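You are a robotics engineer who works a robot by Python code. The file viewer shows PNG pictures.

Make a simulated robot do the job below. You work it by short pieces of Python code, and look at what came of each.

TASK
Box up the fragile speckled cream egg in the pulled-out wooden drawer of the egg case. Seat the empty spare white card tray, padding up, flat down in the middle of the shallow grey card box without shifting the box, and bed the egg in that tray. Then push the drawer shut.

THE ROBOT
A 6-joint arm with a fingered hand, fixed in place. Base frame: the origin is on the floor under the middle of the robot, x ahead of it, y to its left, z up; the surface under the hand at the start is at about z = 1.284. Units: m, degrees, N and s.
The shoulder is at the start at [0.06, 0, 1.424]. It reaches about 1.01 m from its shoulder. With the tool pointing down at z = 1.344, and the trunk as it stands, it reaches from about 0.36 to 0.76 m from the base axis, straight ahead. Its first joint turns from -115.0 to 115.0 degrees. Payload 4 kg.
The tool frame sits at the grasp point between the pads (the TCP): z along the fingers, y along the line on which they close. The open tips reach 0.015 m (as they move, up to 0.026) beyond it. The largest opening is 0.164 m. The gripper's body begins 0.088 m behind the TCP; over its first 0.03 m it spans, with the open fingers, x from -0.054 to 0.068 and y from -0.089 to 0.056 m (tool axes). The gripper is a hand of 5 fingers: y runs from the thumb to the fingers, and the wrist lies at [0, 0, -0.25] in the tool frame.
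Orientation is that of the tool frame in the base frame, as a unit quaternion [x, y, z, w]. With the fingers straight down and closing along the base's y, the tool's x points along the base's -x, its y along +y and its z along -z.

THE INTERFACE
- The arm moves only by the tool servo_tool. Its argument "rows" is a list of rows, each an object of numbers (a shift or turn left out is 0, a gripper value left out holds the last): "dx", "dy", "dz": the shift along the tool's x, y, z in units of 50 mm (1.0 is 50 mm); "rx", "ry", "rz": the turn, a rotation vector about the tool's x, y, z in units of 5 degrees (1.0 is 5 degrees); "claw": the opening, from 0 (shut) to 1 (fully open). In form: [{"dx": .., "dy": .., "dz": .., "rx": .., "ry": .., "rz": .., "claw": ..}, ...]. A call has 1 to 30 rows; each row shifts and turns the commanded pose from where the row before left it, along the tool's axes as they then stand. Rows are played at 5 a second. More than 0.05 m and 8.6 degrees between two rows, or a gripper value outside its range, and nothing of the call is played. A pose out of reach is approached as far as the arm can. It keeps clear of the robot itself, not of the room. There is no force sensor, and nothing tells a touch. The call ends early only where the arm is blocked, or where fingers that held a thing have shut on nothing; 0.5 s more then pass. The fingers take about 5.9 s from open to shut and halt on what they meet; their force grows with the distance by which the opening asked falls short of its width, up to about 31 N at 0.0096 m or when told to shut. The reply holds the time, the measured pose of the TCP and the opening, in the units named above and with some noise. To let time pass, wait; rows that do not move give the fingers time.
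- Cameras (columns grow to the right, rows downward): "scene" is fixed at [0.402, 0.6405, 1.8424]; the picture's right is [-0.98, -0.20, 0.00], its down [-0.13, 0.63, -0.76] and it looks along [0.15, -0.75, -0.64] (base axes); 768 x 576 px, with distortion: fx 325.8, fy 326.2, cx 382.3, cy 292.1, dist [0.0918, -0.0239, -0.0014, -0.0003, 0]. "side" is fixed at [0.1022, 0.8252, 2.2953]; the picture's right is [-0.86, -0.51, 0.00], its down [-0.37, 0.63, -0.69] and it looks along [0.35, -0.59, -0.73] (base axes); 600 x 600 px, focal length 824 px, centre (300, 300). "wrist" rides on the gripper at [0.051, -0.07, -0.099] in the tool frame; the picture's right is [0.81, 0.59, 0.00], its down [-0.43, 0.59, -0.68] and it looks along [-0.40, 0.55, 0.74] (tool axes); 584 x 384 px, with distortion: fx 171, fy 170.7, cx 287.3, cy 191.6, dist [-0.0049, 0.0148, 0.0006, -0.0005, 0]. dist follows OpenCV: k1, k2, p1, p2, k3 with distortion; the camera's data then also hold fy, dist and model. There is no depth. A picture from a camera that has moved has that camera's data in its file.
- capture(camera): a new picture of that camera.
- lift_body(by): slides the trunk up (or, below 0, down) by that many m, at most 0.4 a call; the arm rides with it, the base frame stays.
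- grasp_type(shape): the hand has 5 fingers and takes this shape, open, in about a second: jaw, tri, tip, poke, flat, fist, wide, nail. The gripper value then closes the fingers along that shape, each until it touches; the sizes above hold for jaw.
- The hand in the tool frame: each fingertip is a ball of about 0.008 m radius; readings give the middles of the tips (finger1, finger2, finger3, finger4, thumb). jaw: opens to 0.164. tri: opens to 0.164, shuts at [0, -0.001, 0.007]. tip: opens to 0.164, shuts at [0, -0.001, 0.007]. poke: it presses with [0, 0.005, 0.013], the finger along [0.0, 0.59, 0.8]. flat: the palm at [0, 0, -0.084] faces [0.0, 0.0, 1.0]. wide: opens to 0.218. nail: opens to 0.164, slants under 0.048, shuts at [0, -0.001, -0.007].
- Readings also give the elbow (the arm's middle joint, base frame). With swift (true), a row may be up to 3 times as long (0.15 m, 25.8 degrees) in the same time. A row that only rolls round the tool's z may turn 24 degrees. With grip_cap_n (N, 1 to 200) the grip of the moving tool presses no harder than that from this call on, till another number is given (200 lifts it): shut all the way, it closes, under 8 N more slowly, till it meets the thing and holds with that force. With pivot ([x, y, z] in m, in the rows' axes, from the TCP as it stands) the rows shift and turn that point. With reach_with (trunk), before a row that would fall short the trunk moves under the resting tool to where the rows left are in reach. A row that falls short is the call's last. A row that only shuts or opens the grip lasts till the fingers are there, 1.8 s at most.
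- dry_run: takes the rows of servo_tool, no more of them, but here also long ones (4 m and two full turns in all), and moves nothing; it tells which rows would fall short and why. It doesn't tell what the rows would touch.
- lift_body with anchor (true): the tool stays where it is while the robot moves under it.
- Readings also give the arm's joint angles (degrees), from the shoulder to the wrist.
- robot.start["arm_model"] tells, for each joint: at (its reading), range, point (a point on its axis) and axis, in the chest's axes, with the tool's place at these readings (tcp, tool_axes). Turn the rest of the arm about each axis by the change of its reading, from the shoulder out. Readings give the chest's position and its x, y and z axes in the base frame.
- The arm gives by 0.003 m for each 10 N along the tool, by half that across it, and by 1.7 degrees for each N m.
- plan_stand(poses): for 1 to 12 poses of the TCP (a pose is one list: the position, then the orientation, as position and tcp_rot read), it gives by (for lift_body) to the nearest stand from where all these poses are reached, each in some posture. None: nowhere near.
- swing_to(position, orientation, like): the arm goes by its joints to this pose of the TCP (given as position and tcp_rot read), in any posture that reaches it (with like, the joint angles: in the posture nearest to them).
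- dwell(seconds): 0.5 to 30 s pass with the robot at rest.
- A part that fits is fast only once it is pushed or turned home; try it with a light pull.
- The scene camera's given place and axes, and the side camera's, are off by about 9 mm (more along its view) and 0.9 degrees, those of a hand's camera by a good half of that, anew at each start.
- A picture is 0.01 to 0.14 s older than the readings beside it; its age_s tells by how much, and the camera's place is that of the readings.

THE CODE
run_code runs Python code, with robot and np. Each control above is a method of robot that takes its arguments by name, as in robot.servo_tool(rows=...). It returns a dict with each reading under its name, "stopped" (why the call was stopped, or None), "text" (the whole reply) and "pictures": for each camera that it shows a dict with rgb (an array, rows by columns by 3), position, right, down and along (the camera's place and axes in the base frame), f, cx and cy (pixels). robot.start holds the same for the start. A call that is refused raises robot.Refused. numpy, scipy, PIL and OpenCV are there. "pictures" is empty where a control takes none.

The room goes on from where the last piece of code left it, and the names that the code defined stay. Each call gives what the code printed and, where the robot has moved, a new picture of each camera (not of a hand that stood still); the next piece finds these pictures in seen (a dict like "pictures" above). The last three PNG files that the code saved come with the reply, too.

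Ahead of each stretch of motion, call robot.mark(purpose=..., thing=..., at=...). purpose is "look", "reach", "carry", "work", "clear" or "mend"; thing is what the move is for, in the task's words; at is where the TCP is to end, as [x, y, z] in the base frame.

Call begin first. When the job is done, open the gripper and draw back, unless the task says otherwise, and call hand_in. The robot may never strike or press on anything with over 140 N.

Request:
begin()

```text
The code runs in /workdir/runs/start0.
time: 0.0
position: [0.4538, 0.2551, 1.4978]
tcp_rot: [0.0, 1.0, 0.0, 0.001]
opening: 0.1641
shape: jaw
fingertips: [[0.0855, -0.0273, 0.0065], [0.053, 0.0737, 0.0074], [-0.0526, 0.0729, 0.0073], [-0.0855, -0.0284, 0.007], [-0.0002, -0.09, 0.0065]]
joint angles: [-32.7, 3.6, 0.0, 95.6, 0.0, 80.7, -57.3]
elbow: [0.1109, 0.0334, 1.7721]
trunk travel left (down, up): [-0.952, 0.038]
chest position: [0.0007, 0.0026, 1.4239]
chest axes: [[1.0, -0.0002, -0.0008], [0.0002, 1.0, -0.0016], [0.0008, 0.0016, 1.0]]
at 0 s; pictures: scene, wrist, side
```

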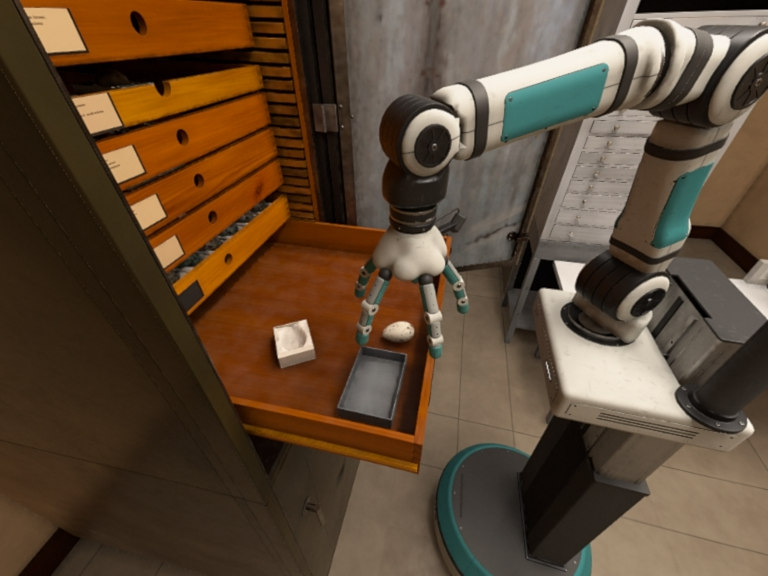

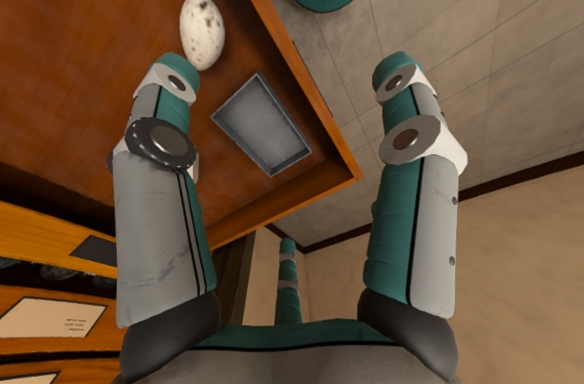

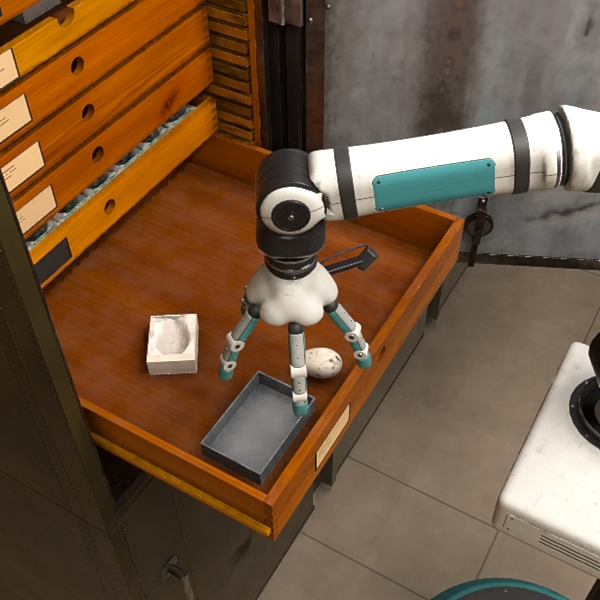

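```python
import numpy as np, cv2
from PIL import Image
S=robot.start
print(S.keys())
print(S['arm_model'])
for k,p in S['pictures'].items():
    print(k,{a:(b if a!='rgb' else b.shape) for a,b in p.items()})
def crop(p,box,s,name):
    im=Image.fromarray(p['rgb'] if isinstance(p,dict) else p).crop(box)
    im=im.resize((im.width*s,im.height*s),Image.BICUBIC); im.save(name)
P=S['pictures']
crop(P['scene'],(250,290,470,480),5,'a.png')
crop(P['side'],(120,280,400,550),4,'b.png')
crop(P['wrist'],(130,0,400,220),4,'c.png')
```

```text
dict_keys(['stopped', 'text', 'time', 'position', 'tcp_rot', 'opening', 'shape', 'fingertips', 'joint angles', 'elbow', 'trunk travel left (down, up)', 'chest position', 'chest axes', 'pictures', 'arm_model'])
{'at': [-32.66, 3.55, 0.0, 95.56, 0.04, 80.75, -57.33], 'range': [[-112.0, 112.0], [-18.0, 155.0], [0.0, 0.0], [2.0, 147.0], [-164.0, 164.0], [-81.0, 81.0], [-172.0, 172.0]], 'point': [[0.059, -0.0021, -0.0996], [0.0589, -0.0022, 0.0004], [0.0643, 0.0011, 0.106], [0.1097, 0.03, 0.3501], [0.2225, 0.1022, 0.3683], [0.451, 0.2487, 0.3252], [0.4512, 0.249, 0.2552]], 'axis': [[0.0008, 0.0016, -1.0], [-0.5396, 0.8419, 0.0009], [0.0, 0.0, 0.0], [-0.5396, 0.8419, 0.0009], [0.8314, 0.533, -0.1569], [-0.5395, 0.842, 0.0016], [0.0025, 0.0035, -1.0]], 'slides': [False, False, False, False, False, False, False], 'tcp': [0.4516, 0.2496, 0.0752], 'tool_axes': [[-1.0, 0.0003, -0.0025], [0.0003, 1.0, 0.0035], [0.0025, 0.0035, -1.0]]}
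scene {'position': array([0.402 , 0.6405, 1.8424]), 'right': array([-0.9796, -0.201 ,  0.    ]), 'down': array([-0.1295,  0.6311, -0.7649]), 'along': array([ 0.1537, -0.7492, -0.6442]), 'f': 325.8, 'cx': 382.3, 'cy': 292.1, 'fy': 326.2, 'dist': array([ 0.0918, -0.0239, -0.0014, -0.0003,  0.    ]), 'model': 'radial', 'age_s': 0.094, 'rgb': (576, 768, 3)}
wrist {'position': array([0.4033, 0.1848, 1.5965]), 'right': array([-8.081e-01,  5.890e-01,  1.000e-04]), 'down': array([0.4332, 0.5943, 0.6776]), 'along': array([ 0.3991,  0.5476, -0.7355]), 'f': 171.0, 'cx': 287.3, 'cy': 191.6, 'fy': 170.7, 'dist': array([-0.0049,  0.0148,  0.0006, -0.0005,  0.    ]), 'model': 'radial', 'age_s': 0.044, 'rgb': (384, 584, 3)}
side {'position': array([0.1022, 0.8252, 2.2953]), 'right': array([-0.863 , -0.5051,  0.    ]), 'down': array([-0.3678,  0.6284, -0.6855]), 'along': array([ 0.3462, -0.5916, -0.7281]), 'f': 824.2, 'cx': 300.0, 'cy': 300.0, 'age_s': 0.076, 'rgb': (600, 600, 3)}
at 0 s; pictures: a.png, b.png, c.png
```

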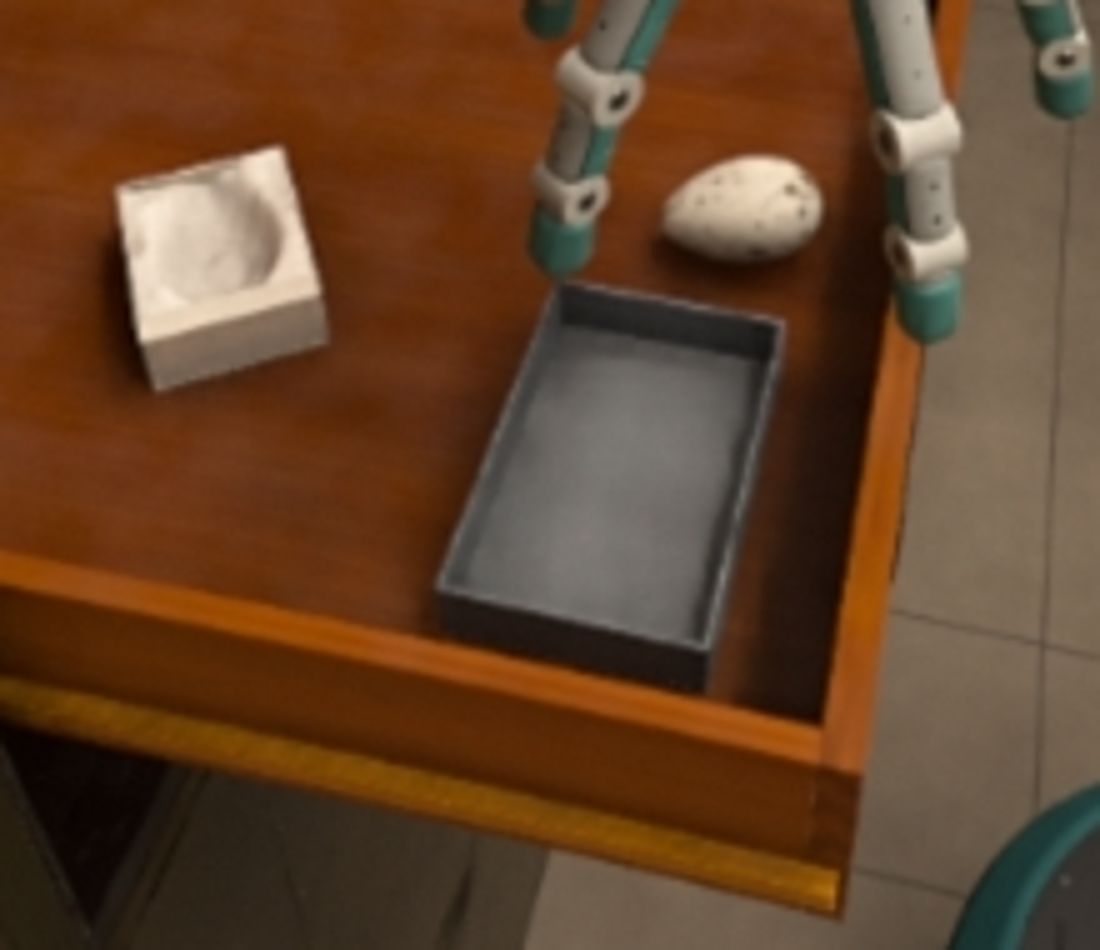

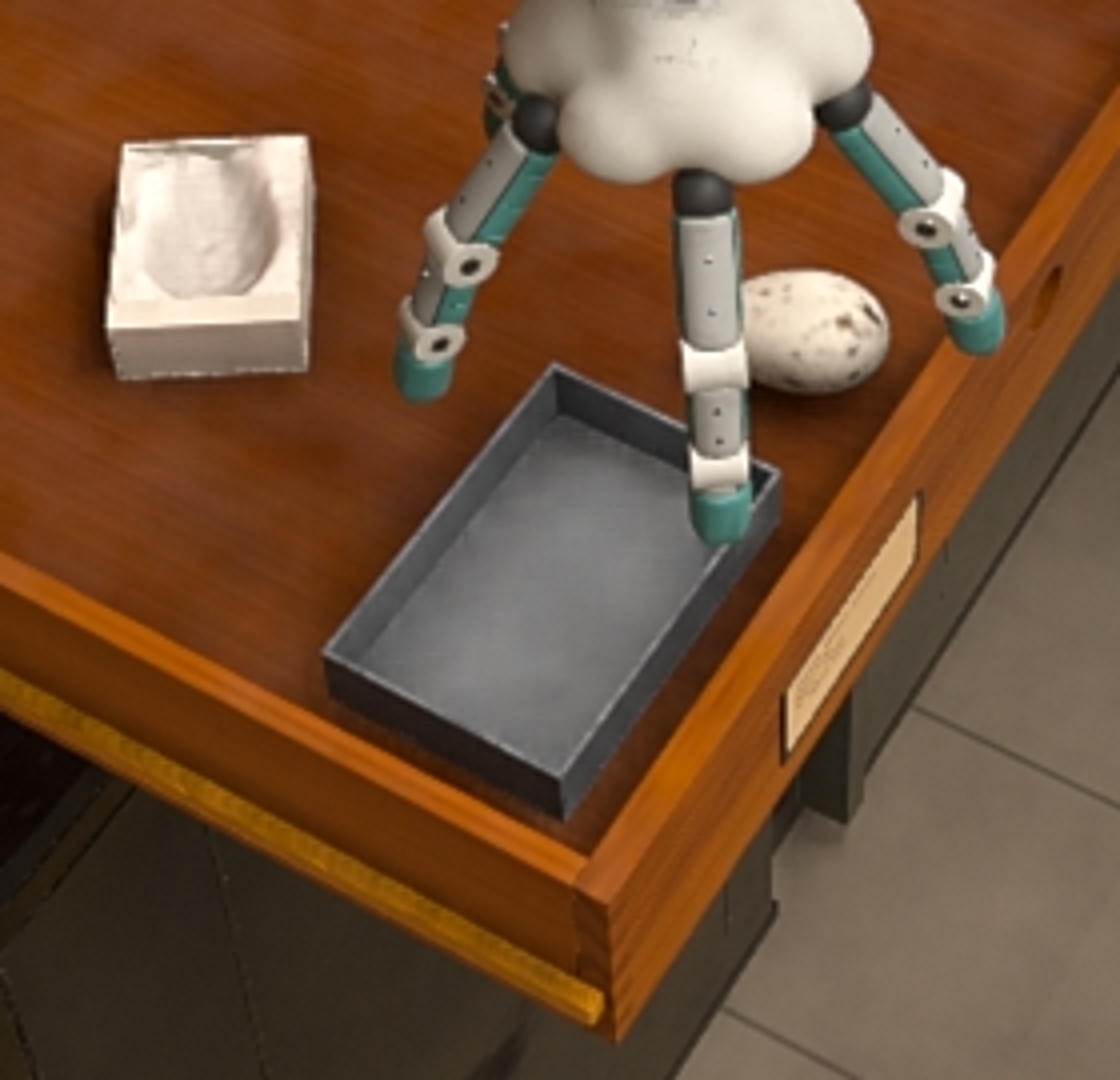

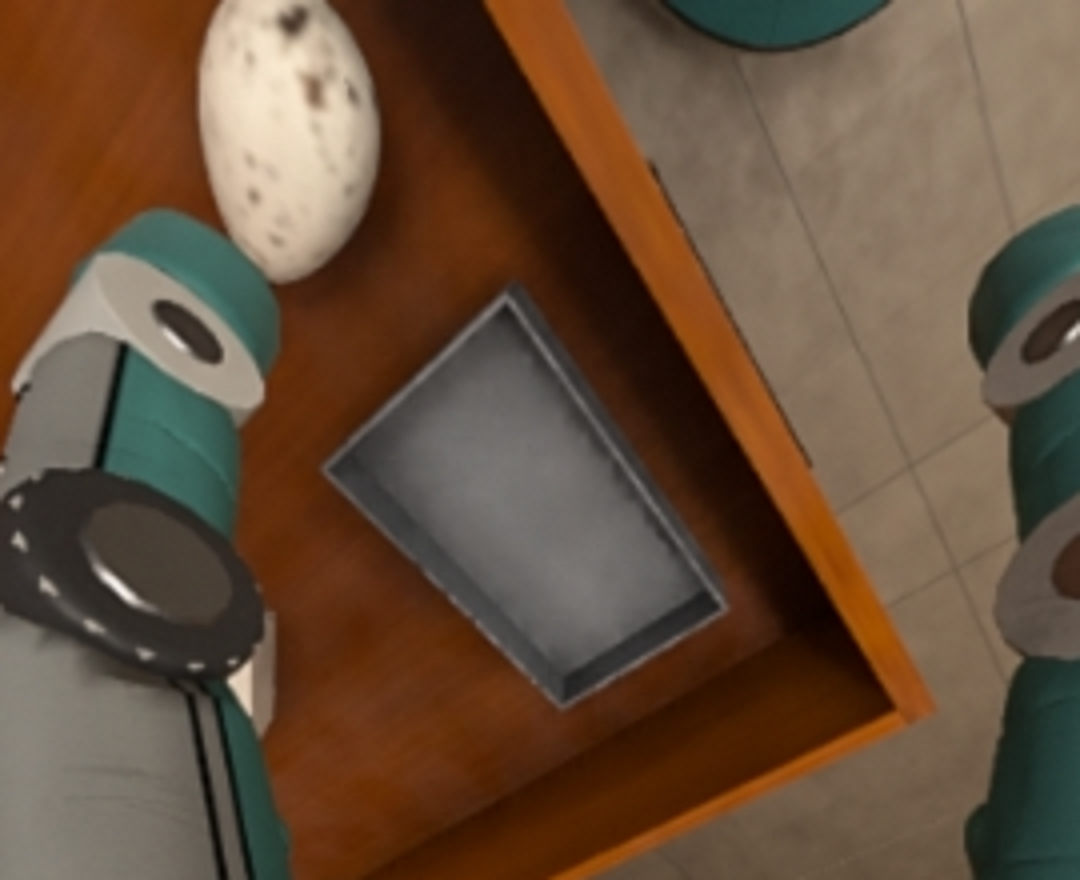

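```python
def cap(cam,n=6):
    ims=[]
    for i in range(n):
        r=robot.capture(camera=cam); p=r['pictures'][cam]; ims.append(p['rgb'].astype(float))
    p=dict(p); p['rgb']=np.clip(np.mean(ims,0)+.5,0,255).astype(np.uint8); return p
A0={c:cap(c) for c in ['scene','side','wrist']}
from PIL import ImageDraw
def gcrop(p,box,s,name,step=10,gamma=1.0,pts=None):
    a=p['rgb'] if isinstance(p,dict) else p
    a=(255*(a/255.)**gamma).astype(np.uint8)
    im=Image.fromarray(a).crop(box)
    im=im.resize((im.width*s,im.height*s),Image.BICUBIC); d=ImageDraw.Draw(im)
    for x in range((box[0]//step+1)*step,box[2],step):
        X=(x-box[0]+.5)*s; d.line([X,0,X,8],fill='yellow'); d.text((X+2,8),str(x),fill='yellow')
    for y in range((box[1]//step+1)*step,box[3],step):
        Y=(y-box[1]+.5)*s; d.line([0,Y,8,Y],fill='yellow'); d.text((10,Y-4),str(y),fill='yellow')
    if pts is not None:
        for u,v in pts:
            X=(u-box[0]+.5)*s;Y=(v-box[1]+.5)*s; d.ellipse([X-2,Y-2,X+2,Y+2],outline='cyan',fill='red')
    im.save(name)
gcrop(A0['scene'],(0,0,500,500),2,'a.png',50,.8)
gcrop(A0['side'],(0,0,600,600),2,'b.png',50,.8)
gcrop(A0['wrist'],(0,0,584,384),2,'c.png',50,.8)
print(robot.capture(camera='scene')['text'])
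```

```text
taken
at 0 s; pictures: a.png, b.png, c.png
```

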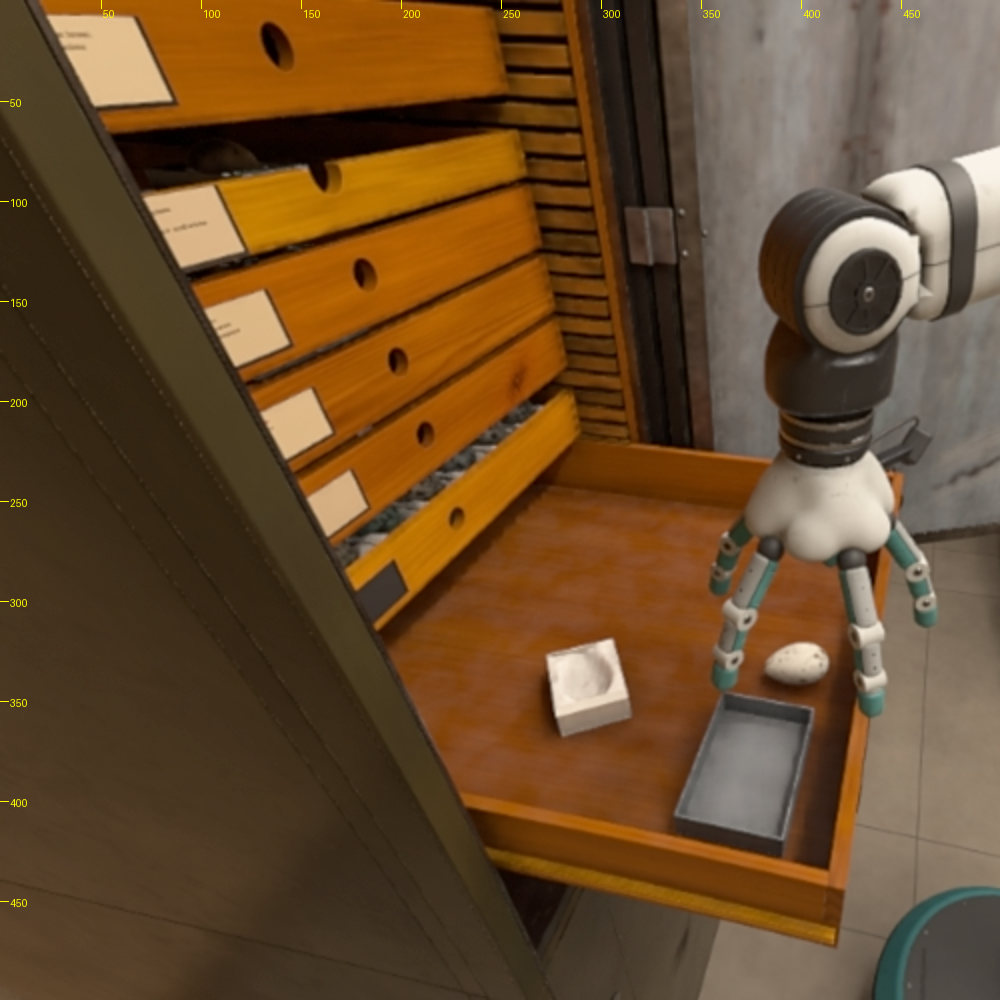

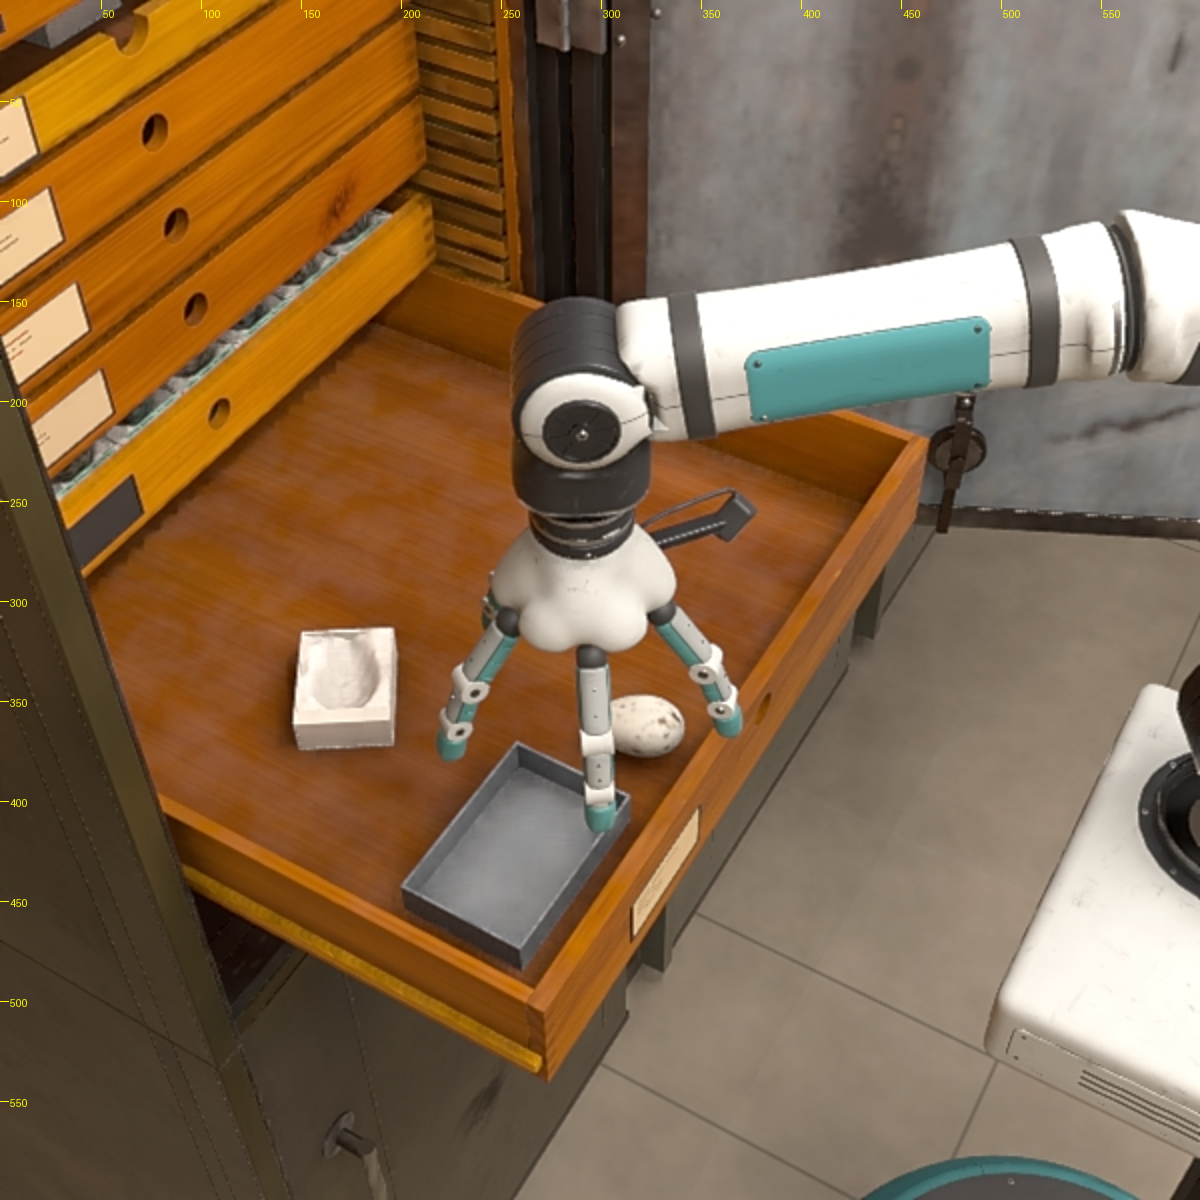

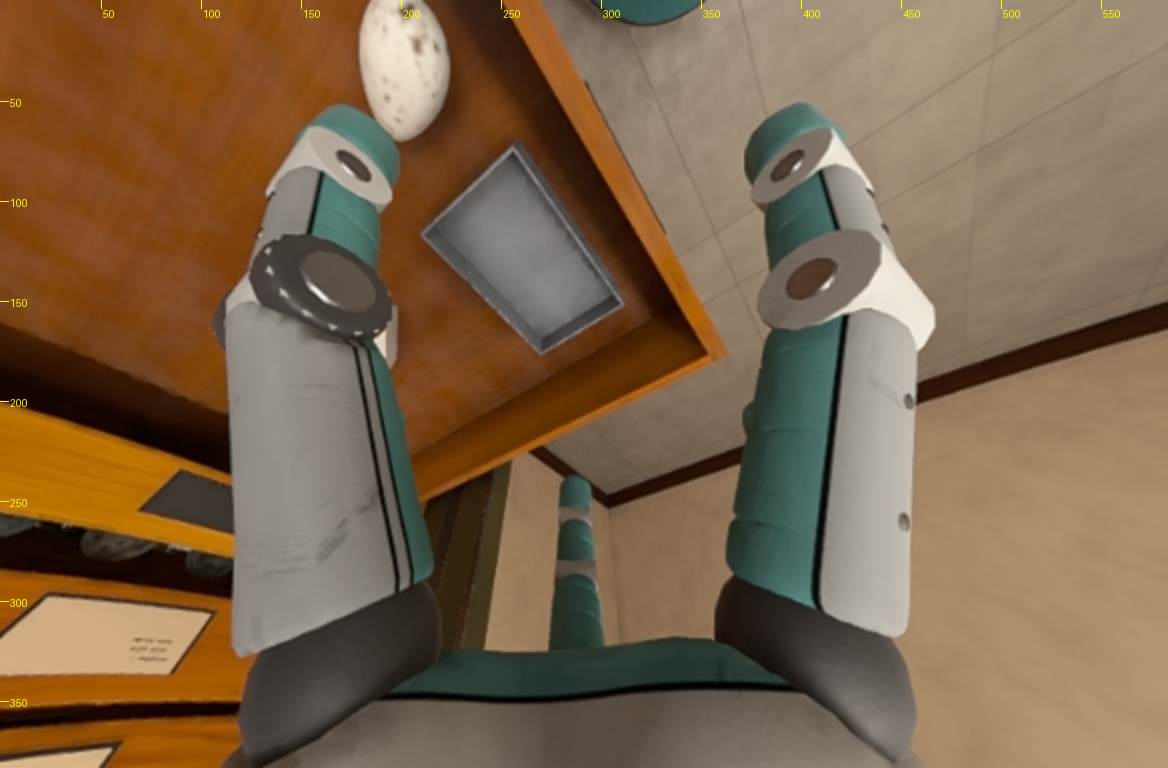

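```python
gcrop(A0['scene'],(330,280,480,440),7,'a.png',10,.7)
gcrop(A0['side'],(190,330,380,500),6,'b.png',10,.7)
gcrop(A0['wrist'],(170,0,380,200),5,'c.png',10,.7)
```

```text
at 0 s; pictures: a.png, b.png, c.png
```

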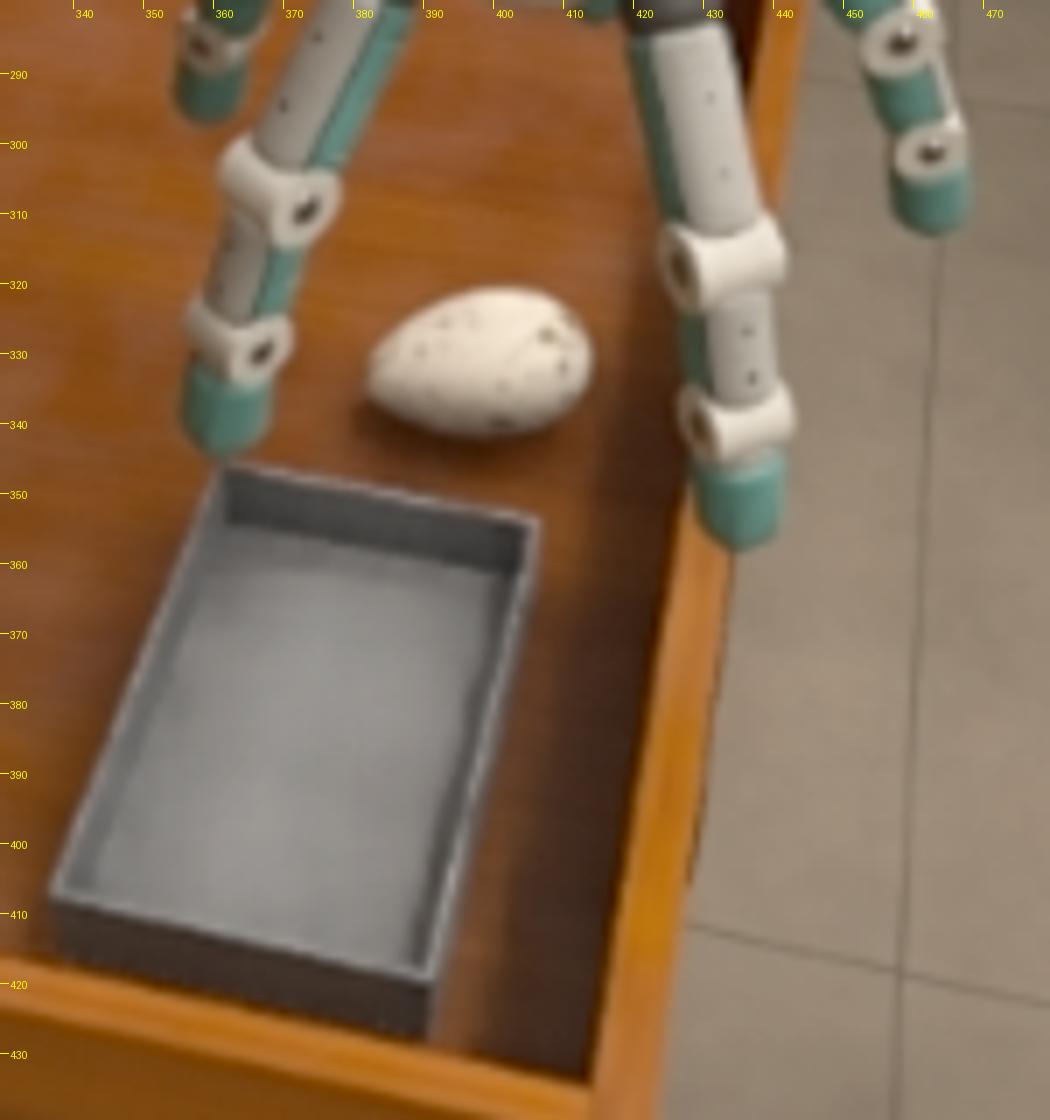

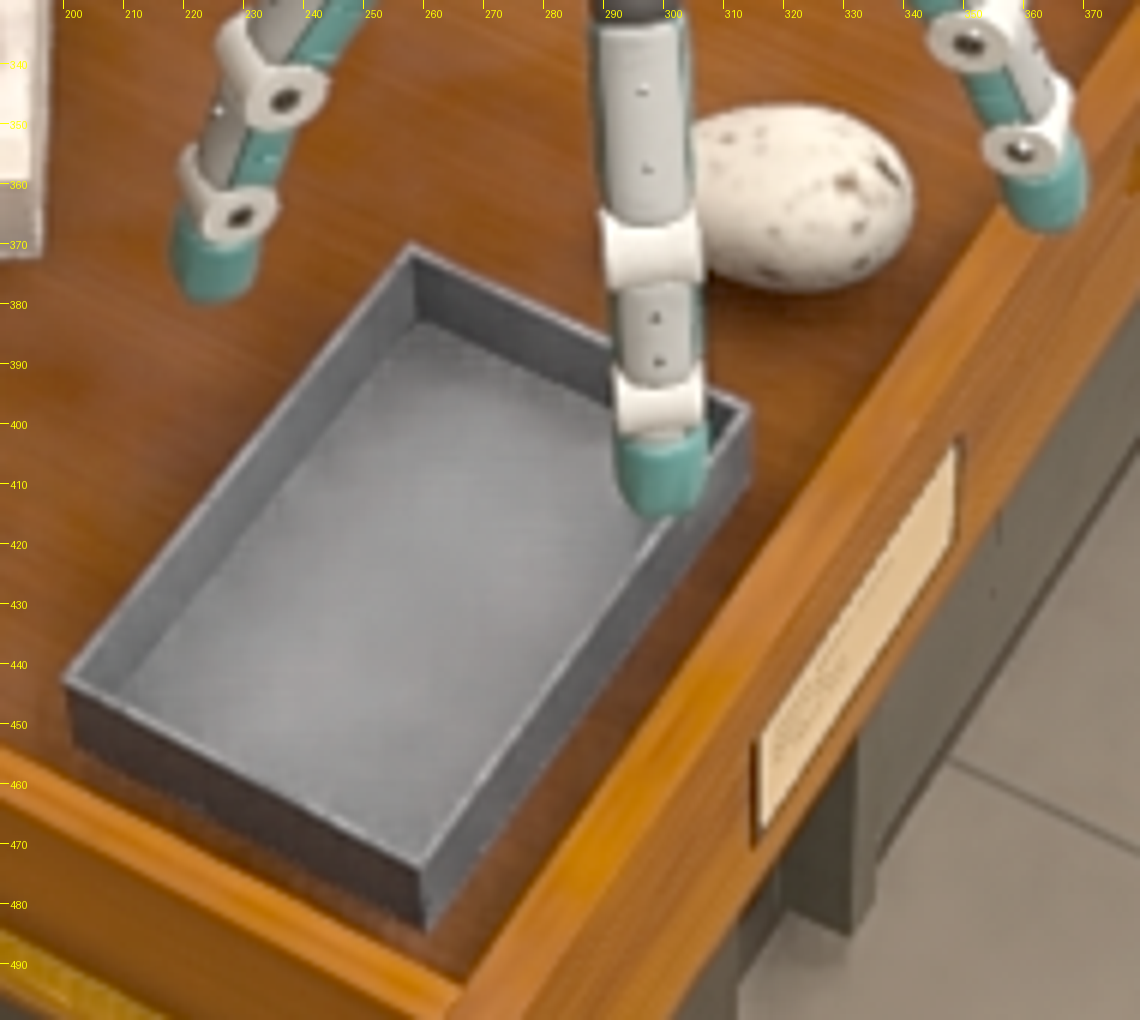

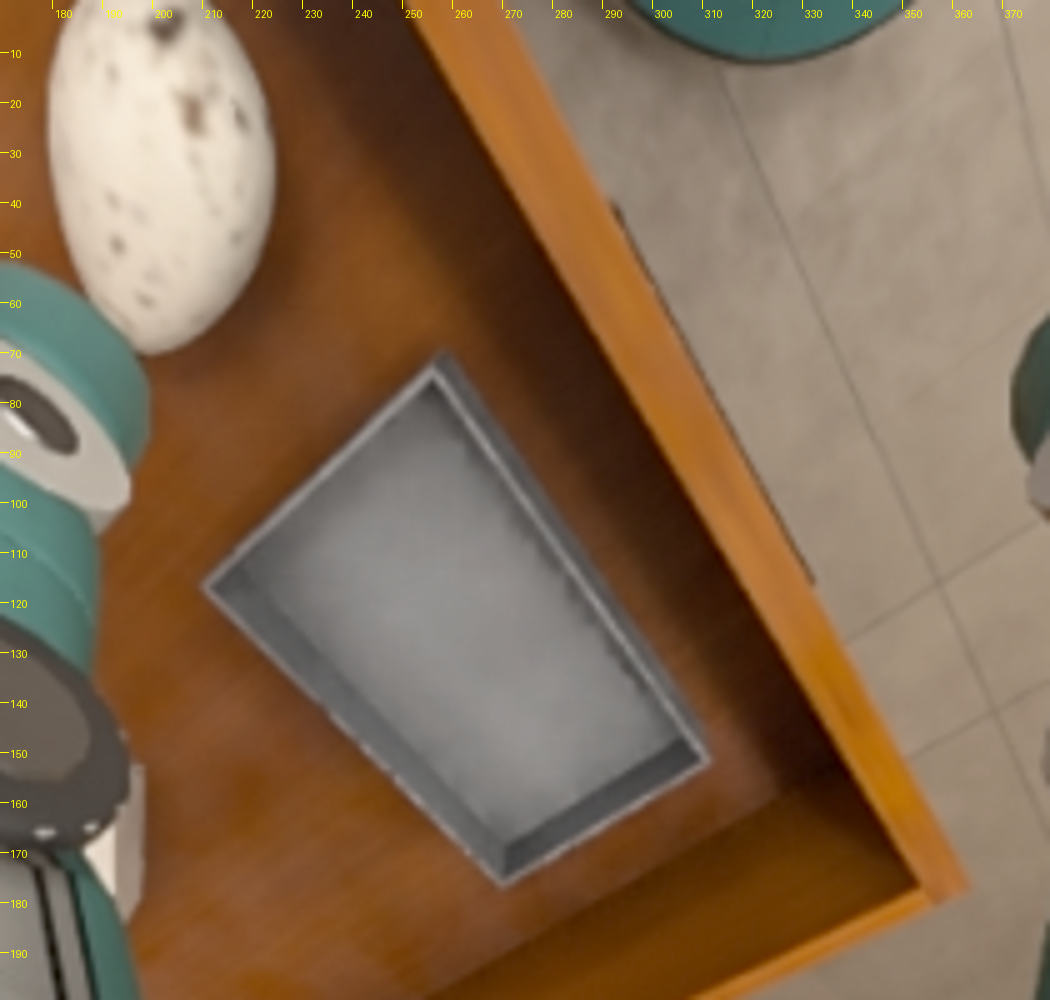

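```python
gcrop(A0['scene'],(260,305,330,380),14,'a.png',10,1.3)
gcrop(A0['side'],(135,300,215,385),12,'b.png',10,1.3)
gcrop(A0['scene'],(340,400,460,490),8,'c.png',10,.7)
```

```text
at 0 s; pictures: a.png, b.png, c.png
```

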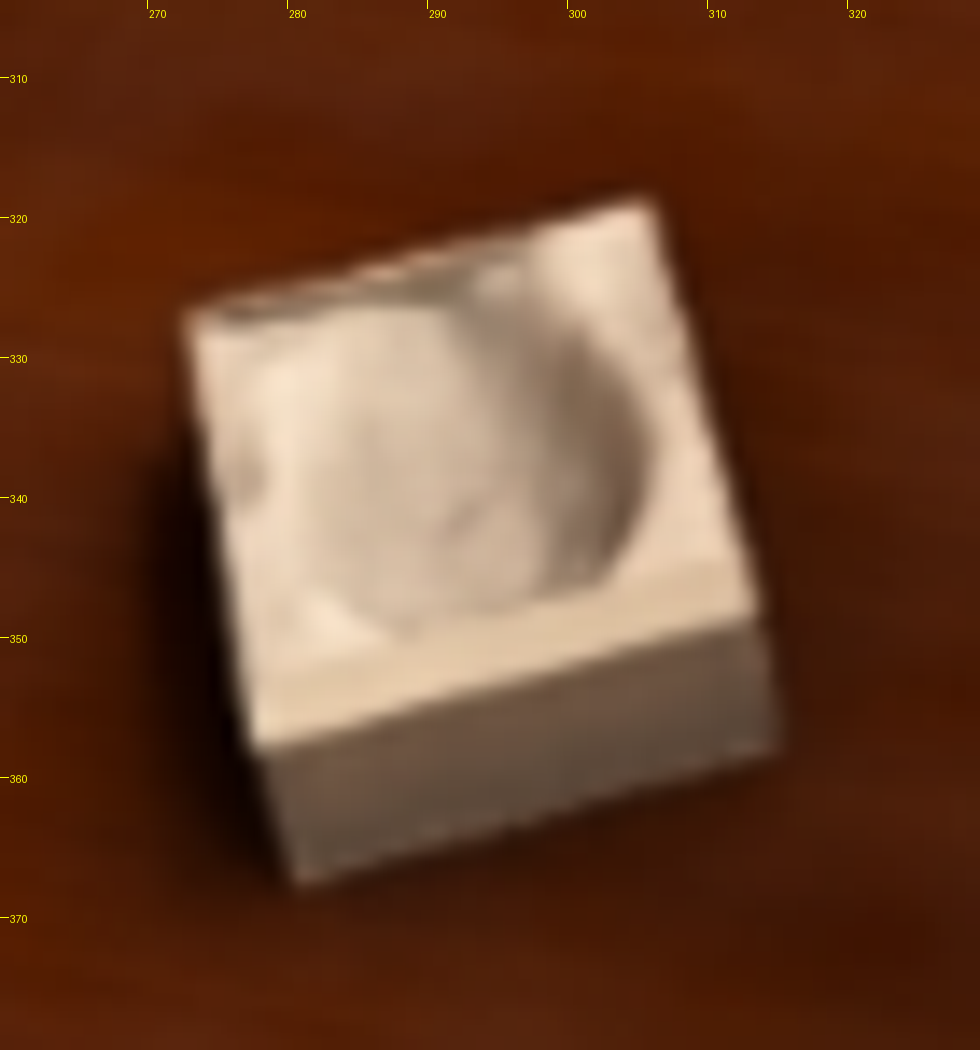

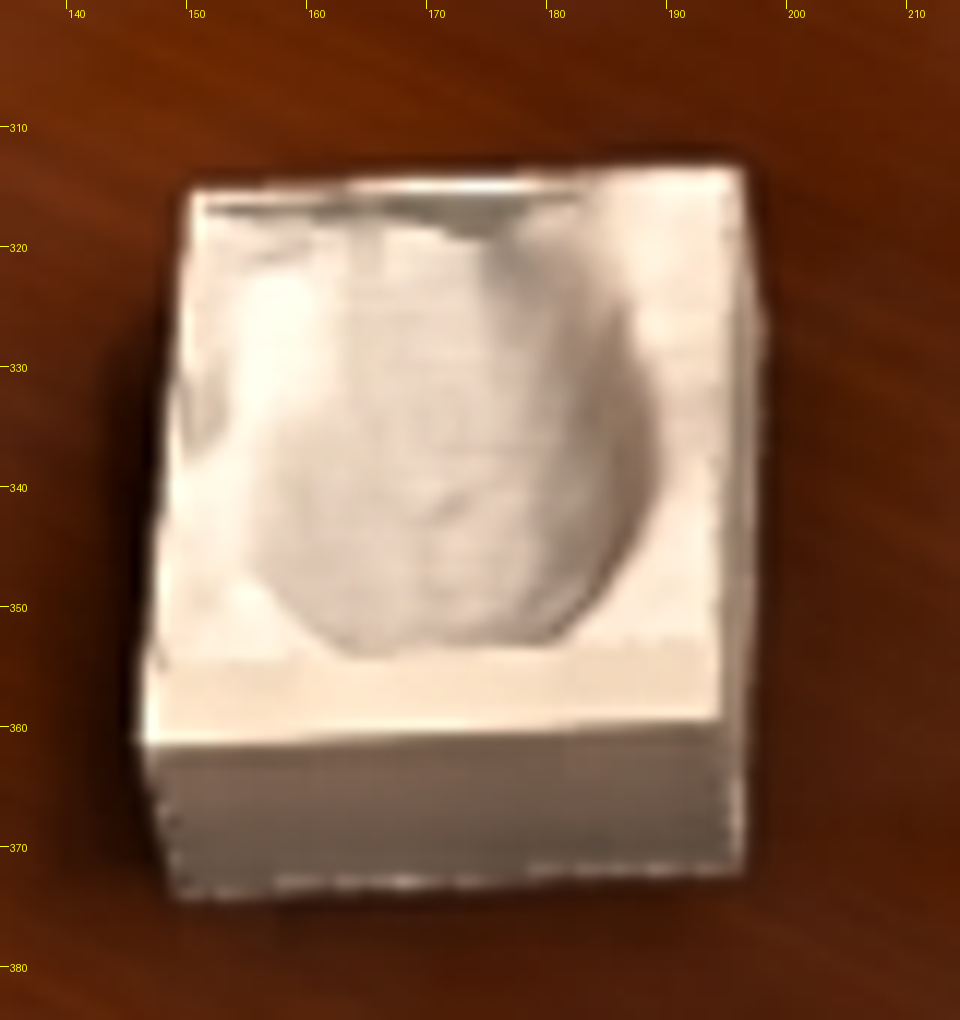

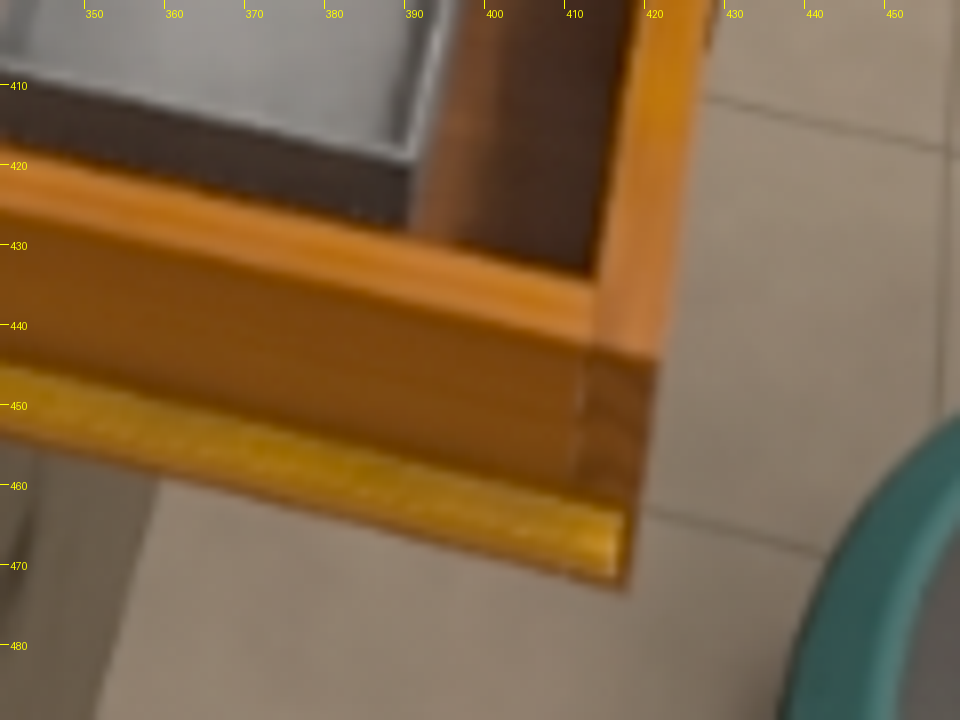

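```python
gcrop(A0['scene'],(130,50,370,330),4,'a.png',20,.7)
gcrop(A0['side'],(0,0,330,300),4,'b.png',20,.7)
gcrop(A0['side'],(240,190,500,560),3,'c.png',20,.7)
```

```text
at 0 s; pictures: a.png, b.png, c.png
```

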